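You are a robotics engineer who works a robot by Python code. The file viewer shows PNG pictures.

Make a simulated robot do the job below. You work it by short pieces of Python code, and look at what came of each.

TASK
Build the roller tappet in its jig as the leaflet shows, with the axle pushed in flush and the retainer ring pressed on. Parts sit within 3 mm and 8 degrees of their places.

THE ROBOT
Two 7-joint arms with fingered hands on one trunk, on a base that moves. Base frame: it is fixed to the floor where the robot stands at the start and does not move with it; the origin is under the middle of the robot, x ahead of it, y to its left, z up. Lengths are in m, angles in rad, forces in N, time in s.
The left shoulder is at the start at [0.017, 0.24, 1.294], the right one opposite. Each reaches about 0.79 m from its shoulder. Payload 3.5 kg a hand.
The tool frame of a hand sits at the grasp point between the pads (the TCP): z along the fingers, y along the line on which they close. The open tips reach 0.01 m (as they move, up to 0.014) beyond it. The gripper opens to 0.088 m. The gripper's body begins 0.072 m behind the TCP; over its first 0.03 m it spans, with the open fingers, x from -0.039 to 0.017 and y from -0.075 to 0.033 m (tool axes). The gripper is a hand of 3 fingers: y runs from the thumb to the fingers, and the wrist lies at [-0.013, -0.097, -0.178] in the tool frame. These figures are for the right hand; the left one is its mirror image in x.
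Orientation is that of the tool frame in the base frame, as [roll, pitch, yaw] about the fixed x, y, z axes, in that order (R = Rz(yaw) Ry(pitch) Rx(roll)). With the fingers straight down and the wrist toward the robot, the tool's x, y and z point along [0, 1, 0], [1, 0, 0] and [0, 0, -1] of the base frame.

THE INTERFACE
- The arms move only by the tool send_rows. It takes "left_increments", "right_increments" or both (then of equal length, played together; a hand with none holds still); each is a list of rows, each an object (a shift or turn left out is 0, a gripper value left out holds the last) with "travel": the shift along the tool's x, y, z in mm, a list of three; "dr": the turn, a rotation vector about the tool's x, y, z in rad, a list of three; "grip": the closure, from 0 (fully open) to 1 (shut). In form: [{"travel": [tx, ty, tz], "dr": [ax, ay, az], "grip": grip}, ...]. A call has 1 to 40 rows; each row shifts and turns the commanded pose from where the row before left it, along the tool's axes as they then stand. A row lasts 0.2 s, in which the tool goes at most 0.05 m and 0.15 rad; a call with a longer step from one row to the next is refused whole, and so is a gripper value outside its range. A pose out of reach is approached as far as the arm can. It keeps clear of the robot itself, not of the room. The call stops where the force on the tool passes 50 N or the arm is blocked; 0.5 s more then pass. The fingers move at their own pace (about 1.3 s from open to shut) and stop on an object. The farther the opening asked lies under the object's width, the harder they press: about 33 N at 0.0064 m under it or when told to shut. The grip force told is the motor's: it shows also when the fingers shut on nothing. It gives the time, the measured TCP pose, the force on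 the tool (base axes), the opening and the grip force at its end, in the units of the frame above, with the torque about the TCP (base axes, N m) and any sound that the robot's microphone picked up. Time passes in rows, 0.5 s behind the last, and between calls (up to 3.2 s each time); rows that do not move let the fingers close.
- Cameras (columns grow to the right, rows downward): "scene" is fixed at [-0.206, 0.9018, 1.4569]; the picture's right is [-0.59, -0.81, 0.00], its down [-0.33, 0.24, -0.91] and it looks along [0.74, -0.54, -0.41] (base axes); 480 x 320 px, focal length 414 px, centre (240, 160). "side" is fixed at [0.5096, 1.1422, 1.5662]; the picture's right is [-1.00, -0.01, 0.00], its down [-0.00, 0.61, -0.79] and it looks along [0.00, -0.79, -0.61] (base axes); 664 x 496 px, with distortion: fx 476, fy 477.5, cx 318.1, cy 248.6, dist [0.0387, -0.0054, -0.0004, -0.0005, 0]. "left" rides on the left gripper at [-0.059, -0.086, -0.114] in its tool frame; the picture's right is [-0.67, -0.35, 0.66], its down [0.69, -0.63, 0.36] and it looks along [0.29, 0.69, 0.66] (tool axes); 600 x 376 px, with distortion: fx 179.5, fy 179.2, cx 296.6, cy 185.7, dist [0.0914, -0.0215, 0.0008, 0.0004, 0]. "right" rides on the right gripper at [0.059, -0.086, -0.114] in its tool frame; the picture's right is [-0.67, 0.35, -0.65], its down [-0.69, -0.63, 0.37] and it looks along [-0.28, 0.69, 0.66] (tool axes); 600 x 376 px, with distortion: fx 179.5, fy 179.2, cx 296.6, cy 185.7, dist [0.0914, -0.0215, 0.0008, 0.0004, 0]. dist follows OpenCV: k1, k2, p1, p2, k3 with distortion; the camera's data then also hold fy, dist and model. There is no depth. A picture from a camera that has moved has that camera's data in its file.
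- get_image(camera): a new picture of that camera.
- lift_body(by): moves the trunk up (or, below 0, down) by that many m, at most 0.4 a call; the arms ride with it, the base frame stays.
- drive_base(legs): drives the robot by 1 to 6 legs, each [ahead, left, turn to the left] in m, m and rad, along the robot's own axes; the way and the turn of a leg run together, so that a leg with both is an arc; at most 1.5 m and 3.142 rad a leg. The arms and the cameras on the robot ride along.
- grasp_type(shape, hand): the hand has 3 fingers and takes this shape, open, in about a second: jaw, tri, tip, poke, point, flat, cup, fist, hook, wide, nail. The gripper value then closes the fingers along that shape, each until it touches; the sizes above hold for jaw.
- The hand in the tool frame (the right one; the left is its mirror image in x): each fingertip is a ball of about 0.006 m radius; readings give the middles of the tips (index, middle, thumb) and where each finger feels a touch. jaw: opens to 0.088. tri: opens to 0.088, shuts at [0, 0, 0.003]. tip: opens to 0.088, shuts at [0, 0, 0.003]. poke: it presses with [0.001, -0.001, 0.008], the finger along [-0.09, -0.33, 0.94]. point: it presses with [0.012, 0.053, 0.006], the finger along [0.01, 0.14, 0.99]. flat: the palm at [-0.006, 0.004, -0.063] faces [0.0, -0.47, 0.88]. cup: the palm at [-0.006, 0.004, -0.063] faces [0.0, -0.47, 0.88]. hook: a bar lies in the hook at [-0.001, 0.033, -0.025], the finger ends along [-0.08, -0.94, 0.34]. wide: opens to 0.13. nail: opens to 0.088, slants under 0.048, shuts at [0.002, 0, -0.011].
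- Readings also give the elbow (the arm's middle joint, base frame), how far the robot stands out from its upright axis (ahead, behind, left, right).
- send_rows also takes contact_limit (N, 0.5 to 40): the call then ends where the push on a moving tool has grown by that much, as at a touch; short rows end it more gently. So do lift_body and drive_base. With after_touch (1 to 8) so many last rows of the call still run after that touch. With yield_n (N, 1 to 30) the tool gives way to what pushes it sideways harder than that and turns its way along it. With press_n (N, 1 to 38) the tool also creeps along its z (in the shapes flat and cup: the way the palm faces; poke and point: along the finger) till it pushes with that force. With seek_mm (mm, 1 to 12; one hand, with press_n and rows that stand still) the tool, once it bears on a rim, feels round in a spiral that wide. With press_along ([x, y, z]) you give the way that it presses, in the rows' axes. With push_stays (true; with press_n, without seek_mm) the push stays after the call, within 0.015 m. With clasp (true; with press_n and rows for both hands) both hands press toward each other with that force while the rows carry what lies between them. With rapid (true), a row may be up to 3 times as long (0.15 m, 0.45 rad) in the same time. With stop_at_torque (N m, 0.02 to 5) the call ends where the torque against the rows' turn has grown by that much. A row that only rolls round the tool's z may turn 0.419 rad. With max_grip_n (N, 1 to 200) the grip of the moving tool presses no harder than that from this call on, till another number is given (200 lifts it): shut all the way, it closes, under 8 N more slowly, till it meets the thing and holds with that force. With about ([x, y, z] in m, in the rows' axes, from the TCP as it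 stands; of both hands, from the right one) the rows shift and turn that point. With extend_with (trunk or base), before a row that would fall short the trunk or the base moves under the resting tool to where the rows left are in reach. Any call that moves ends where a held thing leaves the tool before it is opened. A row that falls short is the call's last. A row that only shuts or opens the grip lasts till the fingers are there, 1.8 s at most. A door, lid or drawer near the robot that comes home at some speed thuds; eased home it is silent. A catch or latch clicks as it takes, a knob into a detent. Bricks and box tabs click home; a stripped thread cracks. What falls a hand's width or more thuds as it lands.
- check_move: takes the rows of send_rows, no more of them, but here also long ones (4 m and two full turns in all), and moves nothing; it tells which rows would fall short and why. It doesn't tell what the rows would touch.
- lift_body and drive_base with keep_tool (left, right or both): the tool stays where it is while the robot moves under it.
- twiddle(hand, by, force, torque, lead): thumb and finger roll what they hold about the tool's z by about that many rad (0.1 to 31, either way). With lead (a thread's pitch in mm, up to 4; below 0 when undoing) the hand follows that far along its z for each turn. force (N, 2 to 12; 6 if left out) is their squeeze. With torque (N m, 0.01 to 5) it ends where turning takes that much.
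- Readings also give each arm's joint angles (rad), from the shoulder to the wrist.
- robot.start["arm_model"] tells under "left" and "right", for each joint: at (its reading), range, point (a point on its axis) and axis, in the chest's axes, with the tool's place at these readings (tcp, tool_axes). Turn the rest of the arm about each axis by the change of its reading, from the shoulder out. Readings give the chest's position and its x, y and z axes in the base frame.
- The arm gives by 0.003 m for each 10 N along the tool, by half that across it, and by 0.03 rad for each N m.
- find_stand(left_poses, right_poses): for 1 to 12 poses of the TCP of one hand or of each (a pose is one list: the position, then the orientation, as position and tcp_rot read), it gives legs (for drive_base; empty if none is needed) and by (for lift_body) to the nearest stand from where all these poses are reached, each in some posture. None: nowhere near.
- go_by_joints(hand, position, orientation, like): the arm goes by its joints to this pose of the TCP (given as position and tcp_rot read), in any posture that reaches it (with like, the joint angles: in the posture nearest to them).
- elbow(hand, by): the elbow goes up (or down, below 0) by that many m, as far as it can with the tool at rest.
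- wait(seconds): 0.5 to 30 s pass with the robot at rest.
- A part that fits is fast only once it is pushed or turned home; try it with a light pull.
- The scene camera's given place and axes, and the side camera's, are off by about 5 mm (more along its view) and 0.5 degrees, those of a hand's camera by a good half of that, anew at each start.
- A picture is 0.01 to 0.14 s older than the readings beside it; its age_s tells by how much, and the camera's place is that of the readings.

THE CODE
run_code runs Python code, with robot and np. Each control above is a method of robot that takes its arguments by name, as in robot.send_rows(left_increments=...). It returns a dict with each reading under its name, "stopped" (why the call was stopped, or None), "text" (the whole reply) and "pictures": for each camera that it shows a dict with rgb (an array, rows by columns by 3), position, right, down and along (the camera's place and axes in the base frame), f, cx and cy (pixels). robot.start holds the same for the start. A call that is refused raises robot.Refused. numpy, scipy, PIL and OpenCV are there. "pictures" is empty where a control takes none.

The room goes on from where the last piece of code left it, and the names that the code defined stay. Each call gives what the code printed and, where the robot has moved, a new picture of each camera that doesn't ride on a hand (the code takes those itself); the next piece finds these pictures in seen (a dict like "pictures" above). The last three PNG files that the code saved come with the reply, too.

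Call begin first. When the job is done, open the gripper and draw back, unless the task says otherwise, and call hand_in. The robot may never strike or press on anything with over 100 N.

Request:
begin()

```text
The code runs in /workdir/runs/start0.
t: 0.0
left_position: [0.3618, 0.3602, 1.1929]
left_tcp_rot: [-3.141, 0.001, 1.57]
left_contact_force: [0.1, -0.3, -0.5]
left_moment: [0.03, 0.01, 0.01]
left_grip_width: 0.0874
left_finger_force: 0.0
left_shape: jaw
left_fingertips: [[-0.0055, 0.0485, 0.0023], [0.009, 0.0507, 0.0029], [0.0003, -0.0498, 0.001]]
left_joint angles: [0.021, 1.538, 0.323, 2.314, 1.808, -1.62, 1.243]
left_elbow: [0.0463, 0.5403, 1.2942]
right_position: [0.2803, 0.0255, 1.2549]
right_tcp_rot: [3.141, 0.001, 1.572]
right_contact_force: [-0.3, -0.4, 0.3]
right_moment: [0.0, 0.02, 0.0]
right_grip_width: 0.0874
right_finger_force: 0.2
right_shape: jaw
right_fingertips: [[0.0053, 0.0481, 0.0015], [-0.0082, 0.0498, 0.003], [0.0001, -0.0504, 0.0013]]
right_joint angles: [2.681, 0.648, -1.798, 2.255, 2.11, -1.225, 2.375]
right_elbow: [0.1656, -0.226, 1.5957]
trunk travel left (down, up): [-0.369, 0.086]
robot x, y, heading: [-0.0013, 0.0005, 0.001]
stands out: [0.425, 0.23, 0.61, 0.298]
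chest position: [-0.0224, 0.0014, 1.2946]
chest axes: [[0.9998, 0.0, -0.022], [0.0, 1.0, -0.0016], [0.022, 0.0016, 0.9998]]
at 0 s; pictures: scene, side
```

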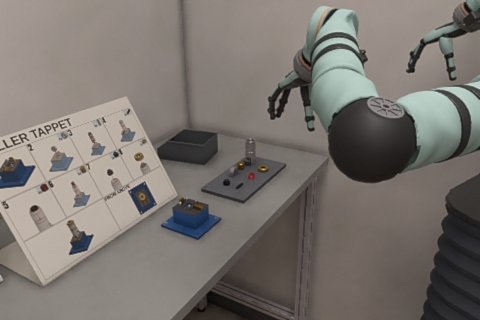

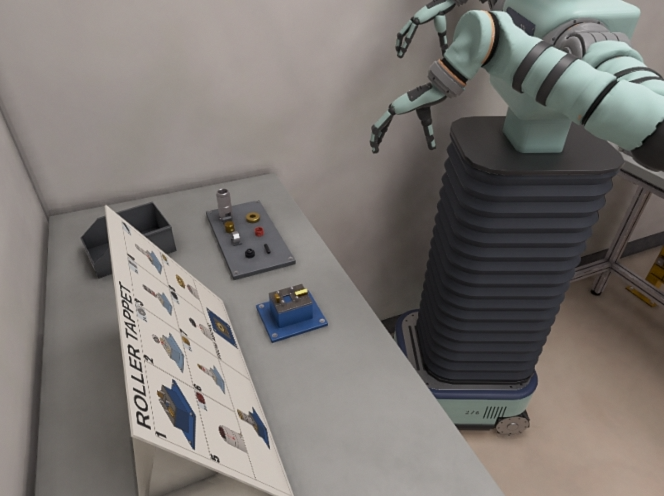

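```python
from PIL import Image
import cv2, json
print(robot.start.keys())
print(json.dumps(robot.start["arm_model"], default=str))
def save(img,name,scale=1):
    im=Image.fromarray(np.asarray(img).astype(np.uint8))
    if scale!=1: im=im.resize((int(im.width*scale),int(im.height*scale)),Image.LANCZOS)
    im.save(name)
P={}
for c in ['left','right','side','scene']:
    r=robot.get_image(camera=c)
    P[c]=r['pictures'][c]
    print(c,{k:v for k,v in P[c].items() if k!='rgb'})
save(P['left']['rgb'],'l.png',2);save(P['right']['rgb'],'r.png',2);save(P['scene']['rgb'],'s.png',3)
```

```text
dict_keys(['stopped', 'text', 't', 'left_position', 'left_tcp_rot', 'left_contact_force', 'left_moment', 'left_grip_width', 'left_finger_force', 'left_shape', 'left_fingertips', 'left_joint angles', 'left_elbow', 'right_position', 'right_tcp_rot', 'right_contact_force', 'right_moment', 'right_grip_width', 'right_finger_force', 'right_shape', 'right_fingertips', 'right_joint angles', 'right_elbow', 'trunk travel left (down, up)', 'robot x, y, heading', 'stands out', 'chest position', 'chest axes', 'pictures', 'arm_model'])
{"left": {"at": [0.02182, 1.53816, 0.32306, 2.31396, 1.80903, -1.61967, 1.24302], "range": [[-1.15192, 2.96706], [-0.40143, 2.56563], [-2.56563, 2.56563], [0.03491, 2.51327], [-2.86234, 2.86234], [-2.86234, 2.86234], [-3.00197, 3.00197]], "point": [[0.0387, 0.1709, 0.0014], [0.0392, 0.2383, 0.0016], [0.0398, 0.3286, -0.0012], [0.0685, 0.5394, 0.002], [0.15, 0.4991, 0.0326], [0.2838, 0.3681, 0.0851], [0.3178, 0.3682, 0.0419]], "axis": [[0.0003, -0.9549, -0.2971], [0.9997, -0.0064, 0.0218], [-0.0071, -0.9995, 0.0309], [0.3379, -0.0315, -0.9407], [-0.6882, 0.6735, -0.2697], [-0.9535, -0.2781, -0.116], [-0.6195, -0.0016, 0.785]], "slides": [false, false, false, false, false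, false, false], "tcp": [0.3846, 0.3558, -0.0906], "tool_axes": [[0.0004, 1.0, 0.0024], [0.9998, -0.0005, 0.0224], [0.0224, 0.0024, -0.9997]]}, "right": {"at": [2.68013, 0.64769, -1.79769, 2.25549, 2.10975, -1.22574, 2.37627], "range": [[-1.15192, 2.96706], [-0.40143, 2.56563], [-2.56563, 2.56563], [0.03491, 2.51327], [-2.86234, 2.86234], [-2.86234, 2.86234], [-3.00197, 3.00197]], "point": [[0.0388, -0.1751, 0.0009], [0.0476, -0.2314, 0.0369], [0.0853, -0.2385, 0.1186], [0.1835, -0.228, 0.3071], [0.1998, -0.1421, 0.2678], [0.2011, 0.0081, 0.1444], [0.2351, 0.0082, 0.1012]], "axis": [[-0.0002, -0.9558, 0.2939], [0.8958, -0.1309, -0.4248], [0.4178, -0.0782, 0.9052], [-0.8387, 0.3499, 0.4174], [0.0064, 0.7726, -0.6348], [0.7807, 0.6247, -0.0198], [0.6193, 0.0018, -0.7851]], "slides": [false, false, false, false, false, false, false], "tcp": [0.3019, 0.0212, -0.0312], "tool_axes": [[-0.0002, 1.0, 0.0022], [0.9998, 0.0002, 0.0221], [0.0221, 0.0022, -0.9998]]}}
left {'position': array([0.2745, 0.3005, 1.3076]), 'right': array([-0.3499, -0.6702, -0.6546]), 'down': array([-0.629 ,  0.6858, -0.366 ]), 'along': array([ 0.6942,  0.2836, -0.6615]), 'f': 179.5, 'cx': 296.6, 'cy': 185.7, 'fy': 179.2, 'dist': array([ 0.0914, -0.0215,  0.0008,  0.0004,  0.    ]), 'model': 'radial', 'age_s': 0.023}
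right {'position': array([0.1938, 0.0844, 1.3677]), 'right': array([ 0.3494, -0.6683,  0.6567]), 'down': array([-0.6285, -0.687 , -0.3647]), 'along': array([ 0.6949, -0.2853, -0.6601]), 'f': 179.5, 'cx': 296.6, 'cy': 185.7, 'fy': 179.2, 'dist': array([ 0.0914, -0.0215,  0.0008,  0.0004,  0.    ]), 'model': 'radial', 'age_s': 0.022}
side {'position': array([0.5096, 1.1422, 1.5662]), 'right': array([-1.   , -0.005,  0.   ]), 'down': array([-0.003 ,  0.608 , -0.7939]), 'along': array([ 0.004 , -0.7939, -0.6081]), 'f': 476.0, 'cx': 318.1, 'cy': 248.6, 'fy': 477.5, 'dist': array([ 0.0387, -0.0054, -0.0004, -0.0005,  0.    ]), 'model': 'radial', 'age_s': 0.039}
scene {'position': array([-0.206 ,  0.9018,  1.4569]), 'right': array([-0.5893, -0.8079,  0.    ]), 'down': array([-0.3299,  0.2406, -0.9129]), 'along': array([ 0.7375, -0.5379, -0.4083]), 'f': 413.9, 'cx': 240.0, 'cy': 160.0, 'age_s': 0.015}
at 0 s; pictures: l.png, r.png, s.png
```

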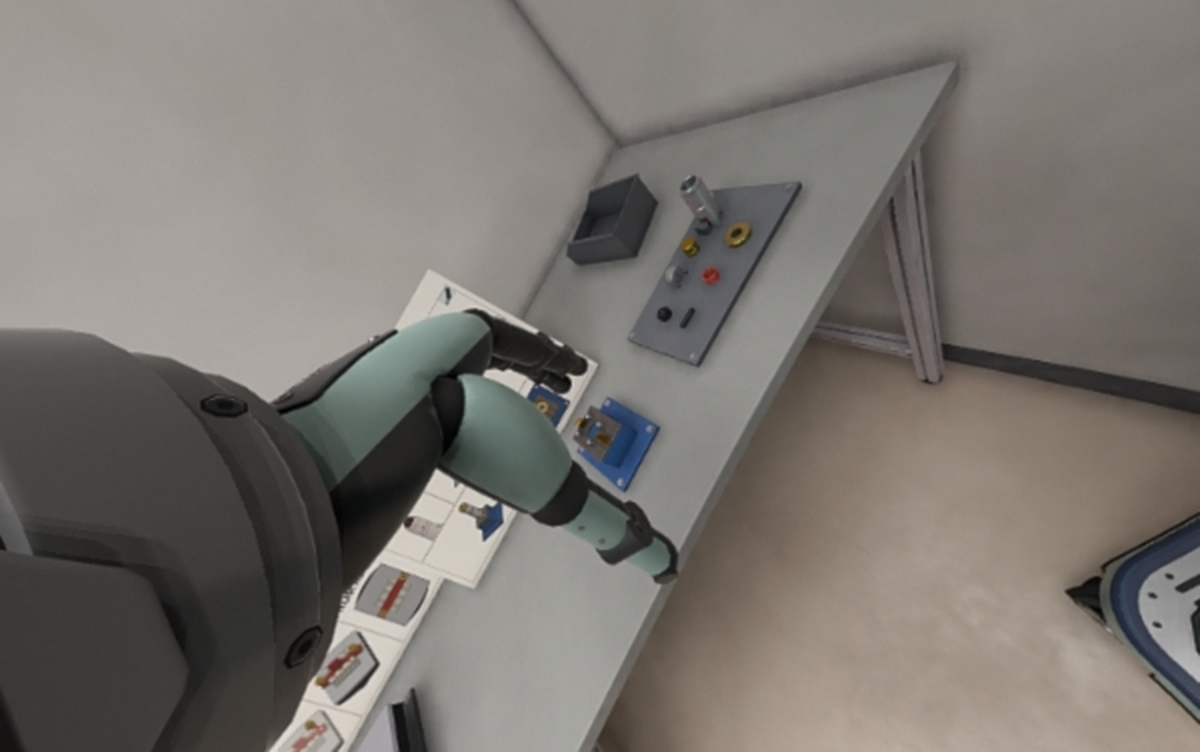

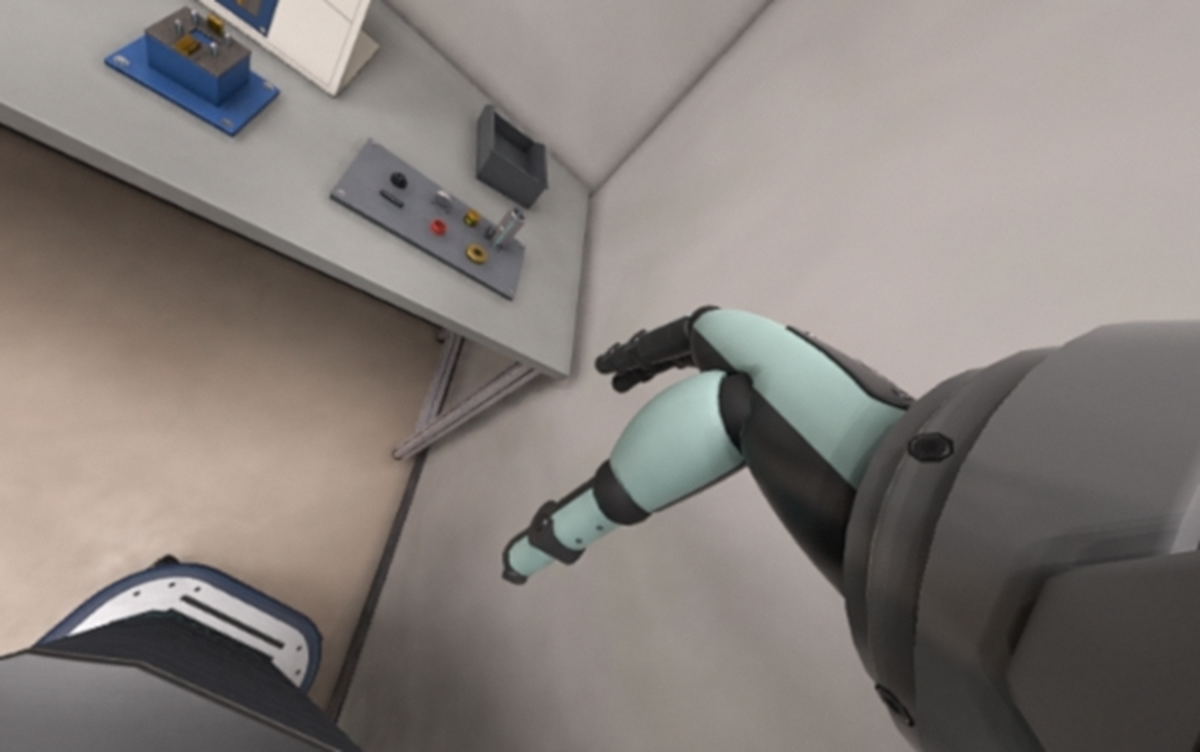

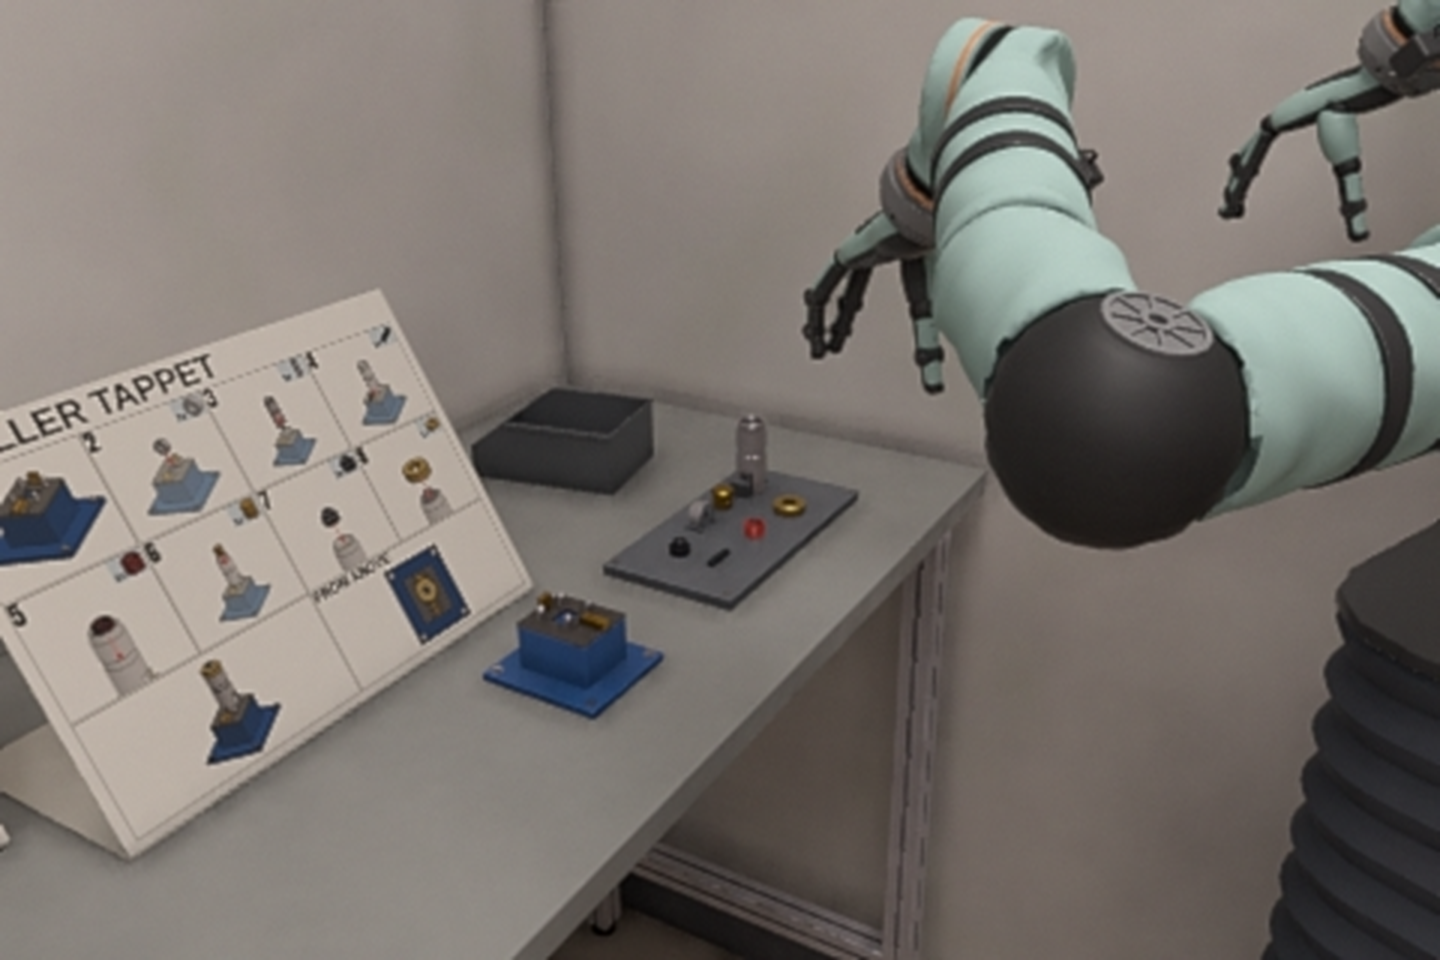

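```python
from scipy.spatial.transform import Rotation as Rot
np.set_printoptions(precision=4,suppress=True,linewidth=160)
def Kd(p):
    K=np.array([[p['f'],0,p['cx']],[0,p.get('fy',p['f']),p['cy']],[0,0,1.]])
    d=np.array(p.get('dist',np.zeros(5)),float)
    return K,d
def camR(p):
    R=np.array([p['right'],p['down'],p['along']]).T
    u,s,vt=np.linalg.svd(R); return u@vt
def ray(p,uv):
    K,d=Kd(p)
    xy=cv2.undistortPointsIter(np.array([[uv]],float),K,d,None,None,(cv2.TERM_CRITERIA_COUNT|cv2.TERM_CRITERIA_EPS,100,1e-9))[0,0]
    v=camR(p)@np.array([xy[0],xy[1],1]); return np.array(p['position']),v/np.linalg.norm(v)
def proj(p,X):
    K,d=Kd(p); X=np.atleast_2d(np.array(X,float))
    Xc=(X-p['position'])@camR(p)
    uv,_=cv2.projectPoints(Xc,np.zeros(3),np.zeros(3),K,d); return uv[:,0,:]
def tri(obs):
    A=np.zeros((3,3));b=np.zeros(3)
    for p,uv in obs:
        o,v=ray(p,uv); M=np.eye(3)-np.outer(v,v); A+=M;b+=M@o
    X=np.linalg.solve(A,b)
    return X,[np.round(proj(p,X)[0]-uv,1) for p,uv in obs]
def onz(p,uv,z):
    o,v=ray(p,uv); return o+v*(z-o[2])/v[2]
L,Rr,S,C=P['left'],P['right'],P['side'],P['scene']
print('red',tri([(L,(355.5,137.5)),(Rr,(219,114)),(S,(259,231)),(C,(251.5,176))]))
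print('ring',tri([(L,(369,117)),(Rr,(238.5,127)),(S,(253,217)),(C,(263,168.5))]))
print('tablecorner',tri([(L,(477,31)),(Rr,(284,187)),(S,(272,171)),(C,(328,156))]))
print('jig corner',tri([(L,(313,245)),(Rr,(52.5,30.5)),(S,(327,324)),(C,(198,237))]))
print('leaflet TR',tri([(L,(215,135)),(S,(107,205)),(C,(126.5,96.5))]))
print('leaflet BR',tri([(L,(299,181)),(Rr,(167,47)),(C,(177,196))]))
print('leaflet BL',tri([(L,(237,293)),(C,(43,285))]))
```

```text
red (array([0.649 , 0.2375, 0.9195]), [array([ 1.5, -1.7]), array([ 0.6, -2. ]), array([1.3, 1.6]), array([-0.2,  0.7])])
ring (array([0.6705, 0.1768, 0.9183]), [array([ 1.4, -2. ]), array([ 0.3, -1.6]), array([1.1, 1.5]), array([-0.2,  0.7])])
tablecorner (array([ 0.6417, -0.0765,  0.9026]), [array([ 2.7, -5.3]), array([ 1.4, -1.7]), array([2.3, 2.8]), array([-0.6,  1.3])])
jig corner (array([0.4935, 0.5122, 0.905 ]), [array([ 0.7, -0.7]), array([ 0.8, -1.6]), array([ 1.3, -0.2]), array([-0.4,  1.1])])
leaflet TR (array([0.8382, 0.5137, 1.163 ]), [array([-0.7, -1.3]), array([1.6, 2.8]), array([-0.2, -0.4])])
leaflet BR (array([0.7022, 0.4548, 0.9034]), [array([1. , 0.2]), array([ 0. , -0.9]), array([-0.4, -0.3])])
leaflet BL (array([0.539 , 0.8374, 0.9062]), [array([1. , 0.5]), array([-1. , -1.5])])
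at 0 s; pictures: none, as the robot has not moved
```

```python
for uv in [(272,171),(387,333),(502,495),(49,216)]: print(onz(S,uv,0.90))
for uv in [(477,31),(400,175),(297,372)]: print(onz(L,uv,0.90))
def ortho(p,x0,x1,y0,y1,z,res=0.001):
    xs=np.arange(x1,x0,-res); ys=np.arange(y1,y0,-res)
    XX,YY=np.meshgrid(xs,ys,indexing='ij')
    X=np.stack([XX.ravel(),YY.ravel(),np.full(XX.size,z)],1)
    uv=fproj(p,X).reshape(XX.shape+(2,)).astype(np.float32)
    return cv2.remap(np.ascontiguousarray(p['rgb']),uv[...,0],uv[...,1],cv2.INTER_CUBIC)
def fproj(p,X):
    K,d=Kd(p); Xc=(np.atleast_2d(X)-p['position'])@camR(p)
    x=Xc[:,0]/Xc[:,2];y=Xc[:,1]/Xc[:,2];r2=x*x+y*y
    rad=1+d[0]*r2+d[1]*r2**2+d[4]*r2**3
    xd=x*rad+2*d[2]*x*y+d[3]*(r2+2*x*x); yd=y*rad+d[2]*(r2+2*y*y)+2*d[3]*x*y
    uv=np.stack([K[0,0]*xd+K[0,2],K[1,1]*yd+K[1,2]],1)
    uv[(Xc[:,2]<=0.001)|(r2>4.6)]=-100
    return uv
save(ortho(L,0.1,1.2,-0.2,1.5,0.90,0.0015),'a.png')
save(ortho(S,0.1,1.2,-0.2,1.5,0.90,0.0015),'b.png')
save(S['rgb'][170:350,190:340],'c.png',6)
```

```text
[ 0.6502 -0.0978  0.9   ]
[0.384  0.5302 0.9   ]
[0.2603 0.8222 0.9   ]
[1.1853 0.1427 0.9   ]
[ 0.6386 -0.0675  0.9   ]
[0.4909 0.247  0.9   ]
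[0.3074 0.6804 0.9   ]
at 0 s; pictures: a.png, b.png, c.png
```

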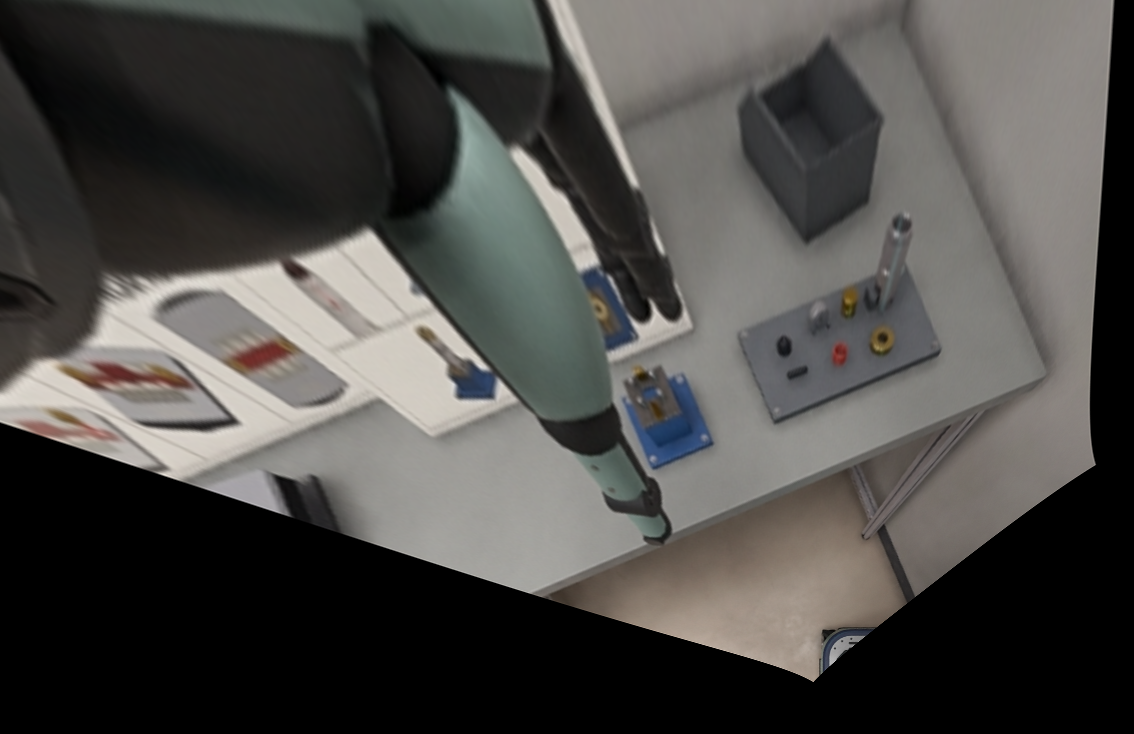

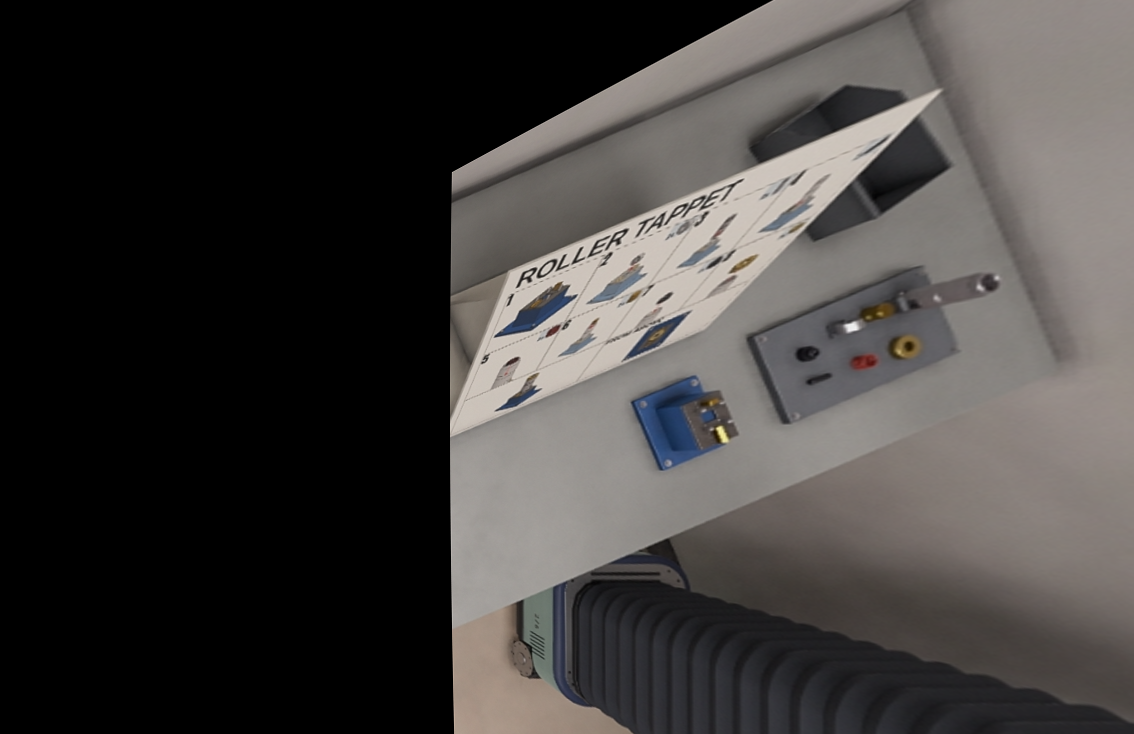

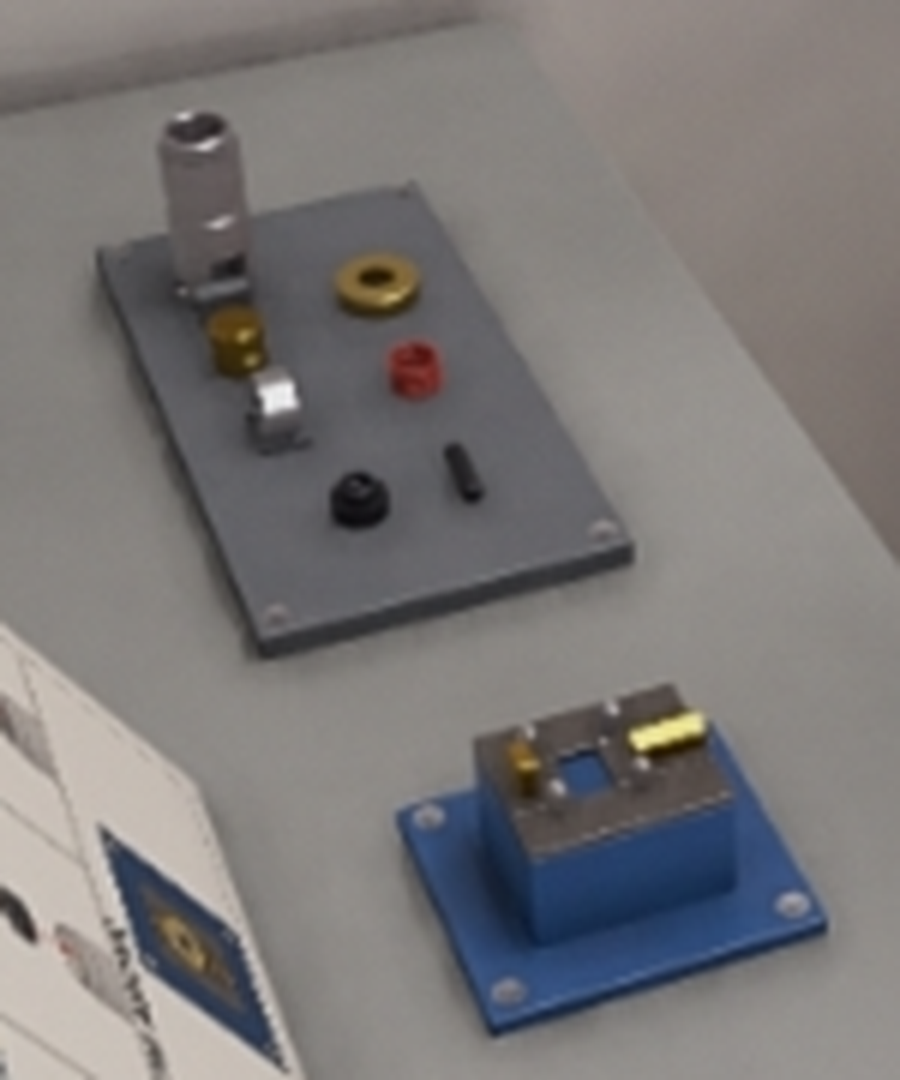

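```python
TH=np.radians(23.0)
RT=Rot.from_euler('z',TH).as_matrix()
def toT(p): return RT.T@np.array(p)
def frT(p): return RT@np.array(p)
last={}
def upd(r):
    global last
    last=r; return r
def pose(h,r=None):
    r=r or last
    return np.array(r[h+'_position']),Rot.from_euler('xyz',r[h+'_tcp_rot']).as_matrix()
def show(h,r=None):
    r=r or last
    p,R=pose(h,r); Rt=RT.T@R
    print(h,'T-pos',np.round(toT(p)*1000,1),'z',np.round(Rt[:,2],3),'y',np.round(Rt[:,1],3),'F',np.round(RT.T@np.array(r[h+'_contact_force']),1),'w',r[h+'_grip_width'],'gf',r[h+'_finger_force'],'stop',r['stopped'])
r=upd(robot.drive_base(legs=[[0.0,0.25,0],[0,0,TH]]))
print(r['text'])
```

```text
t: 3.5
left_position: [0.1908, 0.7274, 1.1922]
left_tcp_rot: [-3.139, 0.002, 1.976]
left_contact_force: [-0.2, -0.4, 0.0]
left_moment: [0.0, 0.0, 0.01]
left_grip_width: 0.0875
left_finger_force: 0.0
left_shape: jaw
left_fingertips: [[-0.0055, 0.0485, 0.0023], [0.009, 0.0507, 0.0029], [0.0003, -0.0498, 0.001]]
left_joint angles: [0.021, 1.539, 0.323, 2.314, 1.81, -1.62, 1.243]
left_elbow: [-0.1726, 0.7724, 1.2893]
right_position: [0.2467, 0.3882, 1.2548]
right_tcp_rot: [-3.141, 0.002, 1.975]
right_contact_force: [-0.1, 0.0, 0.1]
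right_moment: [-0.04, 0.04, -0.01]
right_grip_width: 0.0875
right_finger_force: 0.0
right_shape: jaw
right_fingertips: [[0.0053, 0.0481, 0.0015], [-0.0082, 0.0498, 0.003], [0.0001, -0.0504, 0.0013]]
right_joint angles: [2.681, 0.649, -1.798, 2.255, 2.112, -1.227, 2.375]
right_elbow: [0.2446, 0.1143, 1.6004]
trunk travel left (down, up): [-0.369, 0.086]
robot x, y, heading: [0.003, 0.2535, 0.408]
stands out: [0.425, 0.265, 0.61, 0.299]
chest position: [-0.0211, 0.2478, 1.2942]
chest axes: [[0.9187, 0.3944, -0.0219], [-0.3945, 0.9189, -0.0012], [0.0197, 0.0097, 0.9998]]
at 4 s; pictures: scene, side
```

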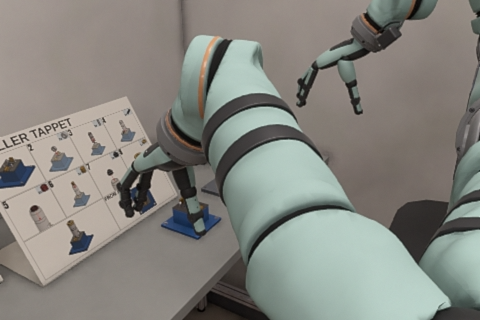

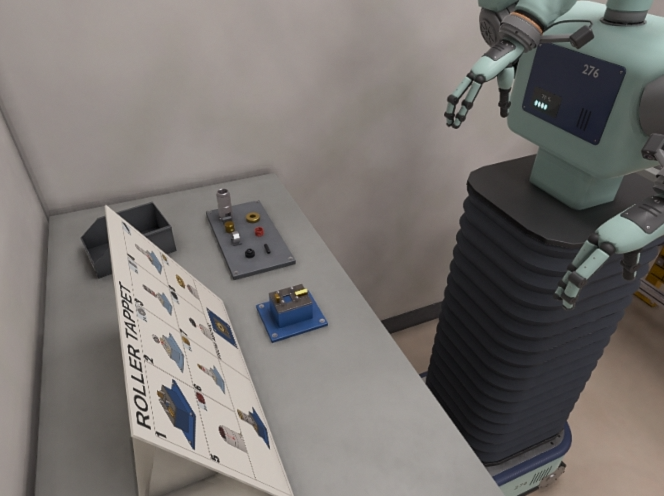

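```python
r=upd(robot.drive_base(legs=[[0.14,0.08,0]]))
show('left');show('right');print(toT([*r['robot x, y, heading'][:2],0]),r['robot x, y, heading'])
shots=[]
def snap(c):
    p=robot.get_image(camera=c)['pictures'][c]; p['cam']=c; shots.append(p); return p
a=snap('left');b=snap('right')
save(a['rgb'],'l.png',2);save(b['rgb'],'r.png',2)
```

```text
left T-pos [ 598.6  677.2 1190.6] z [-0.005 -0.003 -1.   ] y [ 1.     0.004 -0.005] F [ 0.9  0.3 -0.3] w 0.0875 gf 0.0 stop None
right T-pos [ 518.9  341.4 1253.5] z [-0.003 -0.004 -1.   ] y [ 1.     0.003 -0.003] F [ 0.2 -0.1 -0.2] w 0.0875 gf 0.2 stop None
[0.2399 0.3158 0.    ] [0.0974, 0.3844, 0.406]
at 6 s; pictures: scene, side, l.png, r.png
```

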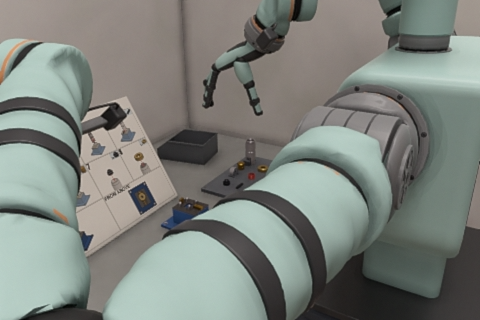

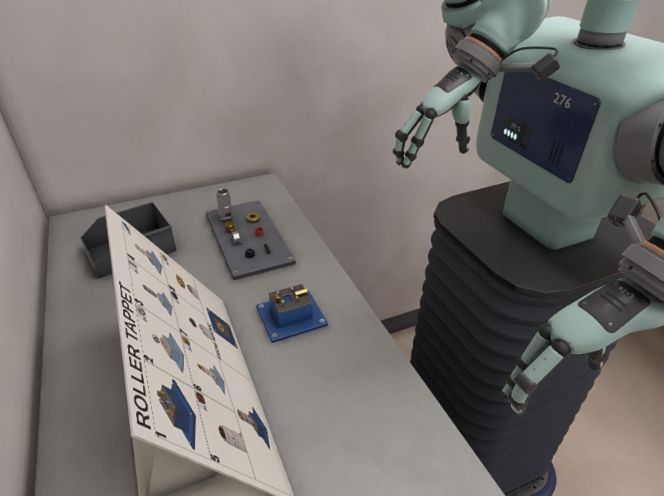

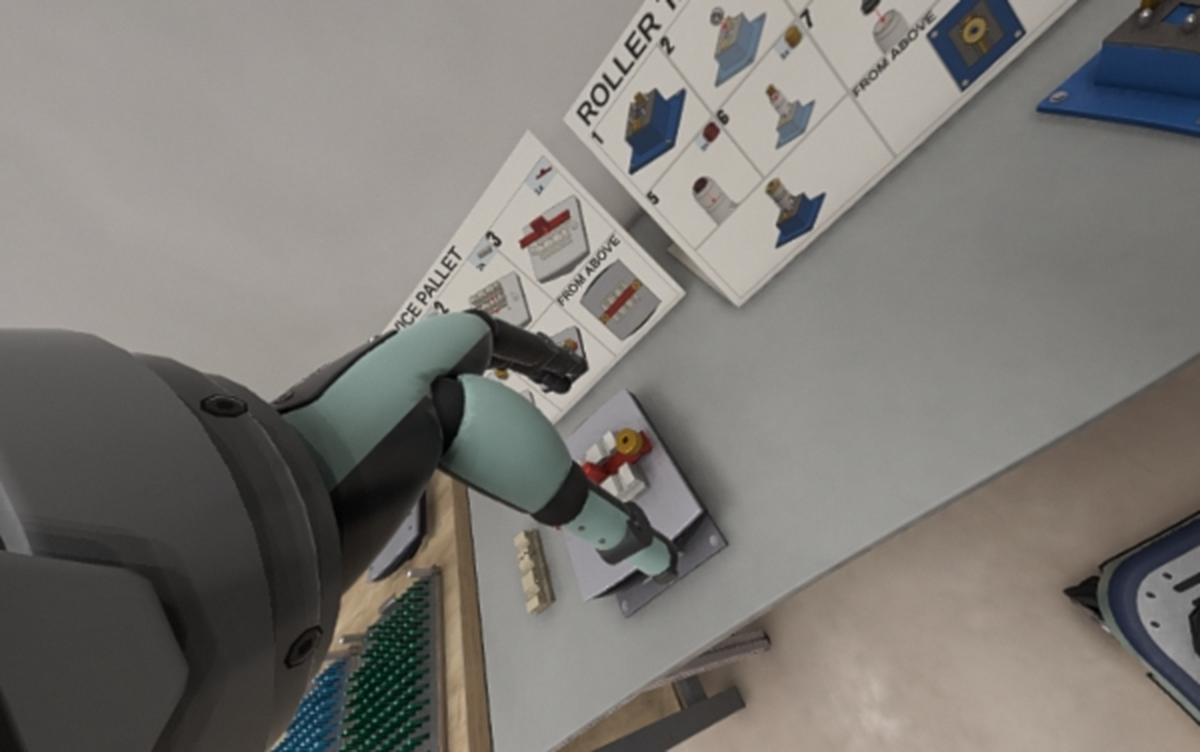

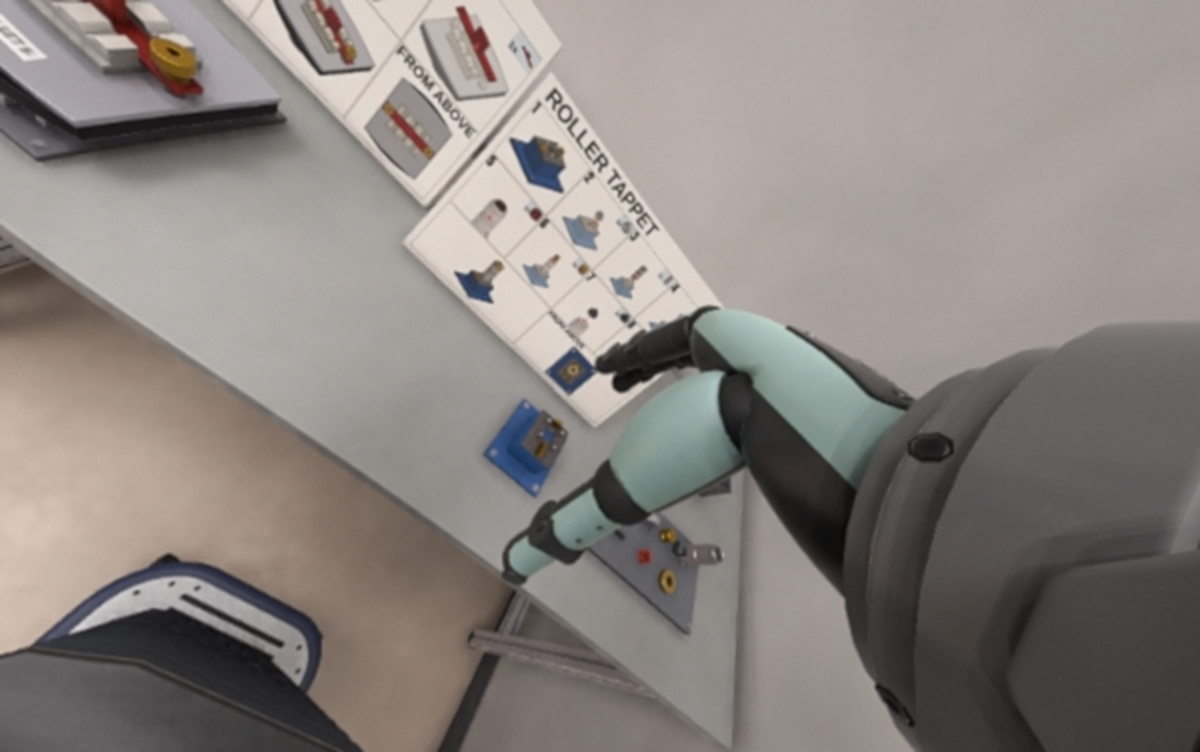

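```python
R0T=np.array([[0,1,0],[1,0,0],[0,0,-1.]]).T  # columns tool x,y,z in T
def RdT(yaw=0,pitch=0,roll=0):
    # degrees; yaw about vertical; pitch about the hand's left axis (+ = fingers swing back toward the wrist side), roll about forward axis
    return Rot.from_euler('z',yaw,degrees=True).as_matrix()@Rot.from_euler('y',pitch,degrees=True).as_matrix()@Rot.from_euler('x',roll,degrees=True).as_matrix()@R0T
def mkrows(p0,R0,p1,R1,step=0.03,rstep=0.12,n=None,grip=None):
    rv=Rot.from_matrix(R0.T@R1).as_rotvec()
    if n is None: n=max(1,int(np.ceil(max(np.linalg.norm(p1-p0)/step,np.linalg.norm(rv)/rstep))))
    rows=[];R=R0.copy()
    for i in range(n):
        row={'travel':[float(x) for x in R.T@(p1-p0)/n*1000],'dr':[float(x) for x in rv/n]}
        if grip is not None: row['grip']=grip
        rows.append(row); R=R@Rot.from_rotvec(rv/n).as_matrix()
    return rows
def send(h,rows,**kw):
    return upd(robot.send_rows(**{h+'_increments':rows},**kw))
def mv(h,pT,RTt=None,step=0.03,rstep=0.12,grip=None,quiet=False,**kw):
    p0,R0=pose(h); p1=frT(np.array(pT)/1000.); R1=R0 if RTt is None else RT@RTt
    rows=mkrows(p0,R0,p1,R1,step,rstep,grip=grip)
    for i in range(0,len(rows),40):
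        r=send(h,rows[i:i+40],**kw)
        if r['stopped']: break
    if not quiet: show(h)
    return r
def chk(h,pT,RTt=None):
    p0,R0=pose(h); p1=frT(np.array(pT)/1000.); R1=R0 if RTt is None else RT@RTt
    rows=mkrows(p0,R0,p1,R1,0.05,0.15)
    r=robot.check_move(**{h+'_increments':rows}); print(r['text']); return r
def posT(h): return toT(pose(h)[0])*1000
def planeview(p,o,ex,ey,w,h,res):
    # o, ex, ey in T (mm); picture w x h mm; res px per mm
    a=np.arange(0,w,1/res);b=np.arange(0,h,1/res)
    A,B=np.meshgrid(a,b)
    X=(np.array(o)+A.reshape(-1,1)*np.array(ex)+B.reshape(-1,1)*np.array(ey))/1000@RT.T
    uv=fproj(p,X).reshape(A.shape+(2,)).astype(np.float32)
    return cv2.remap(np.ascontiguousarray(p['rgb']),uv[...,0],uv[...,1],cv2.INTER_CUBIC)
chk('left',[780,560,1085],RdT())
mv('left',[700,560,1150],RdT(),grip=1.0)
mv('left',[820,530,1085],RdT(),contact_limit=5)
a=snap('left')
ey=np.array([-0.497,0,-0.868])
save(a['rgb'],'l.png',2)
save(planeview(a,[972,565,1163],[0,-1,0],ey,425,300,3),'a.png')
```

```text
every row is in reach
left fingertips at the last pose, as now bent (base frame): [[0.546, 0.831, 1.087], [0.542, 0.845, 1.086], [0.453, 0.797, 1.088]]
left T-pos [ 699.   555.5 1152.3] z [-0.001  0.003 -1.   ] y [ 1.    -0.002 -0.001] F [ 1.3 -0.5  0.5] w 0.0236 gf 0.1 stop None
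left T-pos [ 819.4  531.2 1085.9] z [ 0.007 -0.006 -1.   ] y [1.    0.005 0.007] F [-0.1  0.1 -0.3] w 0.0004 gf 33.3 stop None
at 15 s; pictures: scene, side, l.png, a.png
```

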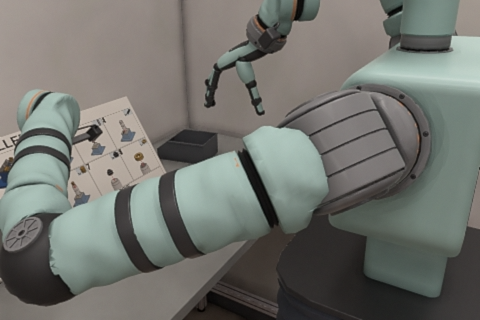

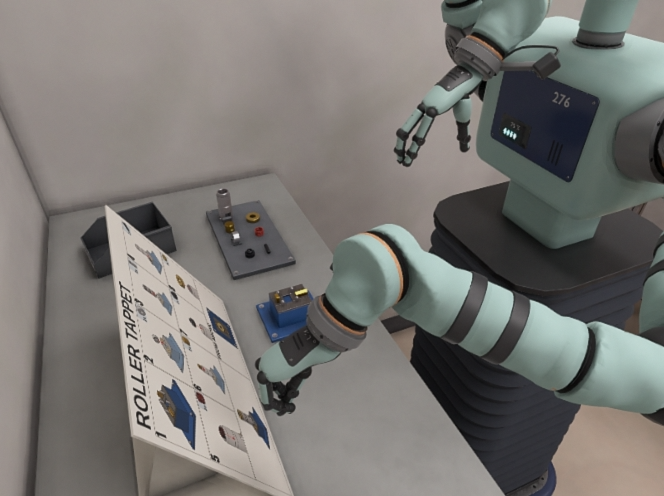

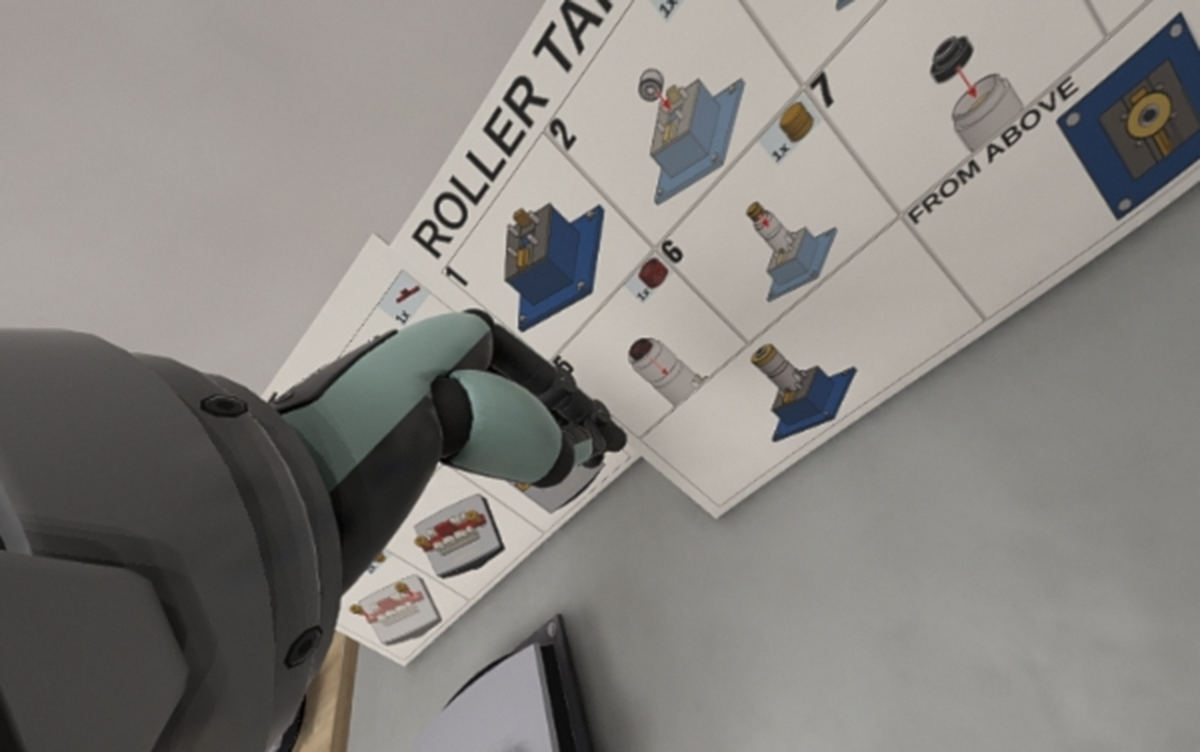

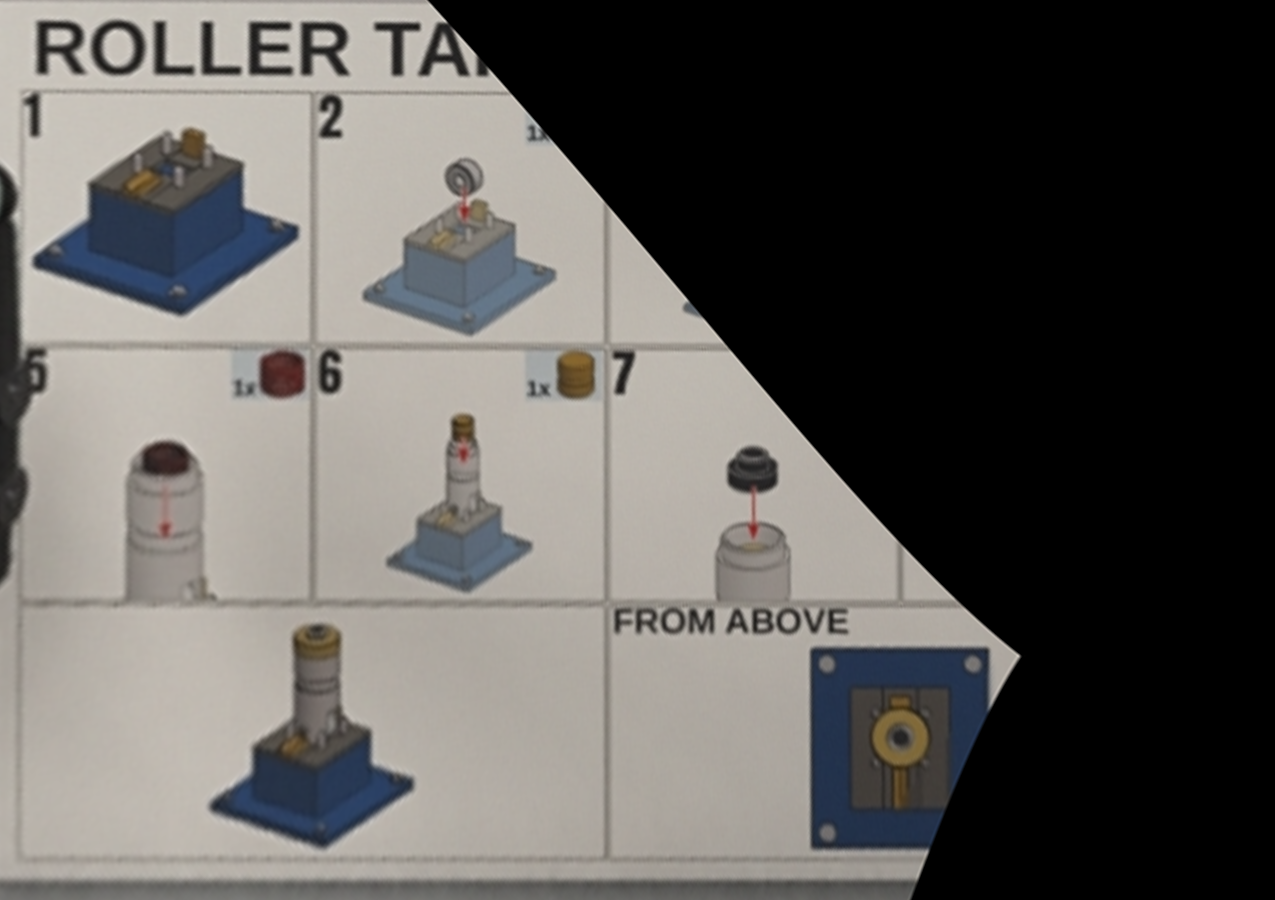

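```python
mv('right',[560,100,1230],RdT())
print(toT(last['right_elbow']),last['right_joint angles'])
mv('left',[850,400,1085],RdT(),contact_limit=5)
a=snap('left')
save(planeview(a,[972,465,1163],[0,-1,0],ey,325,220,4),'a.png')
mv('left',[850,290,1085],RdT(),contact_limit=5)
b=snap('left')
save(planeview(b,[972,365,1163],[0,-1,0],ey,225,290,4),'b.png')
save(b['rgb'],'l.png',2)
```

```text
right T-pos [ 539.   222.2 1243.7] z [-0.001 -0.002 -1.   ] y [ 1.     0.001 -0.001] F [-0.1  0.4  0.3] w 0.0875 gf 0.0 stop None
[0.3296 0.0288 1.6203] [2.969, 0.846, -2.346, 2.515, 1.848, -0.782, 2.112]
left T-pos [ 848.5  401.1 1085.2] z [-0.005  0.004 -1.   ] y [ 1.    -0.005 -0.005] F [ 0.1  0.1 -0.1] w 0.0004 gf 33.1 stop None
left T-pos [ 852.3  290.5 1085.3] z [ 0.001 -0.002 -1.   ] y [1.    0.005 0.001] F [-0.4  0.8  0.5] w 0.0004 gf 32.8 stop None
at 28 s; pictures: scene, side, a.png, b.png, l.png
```

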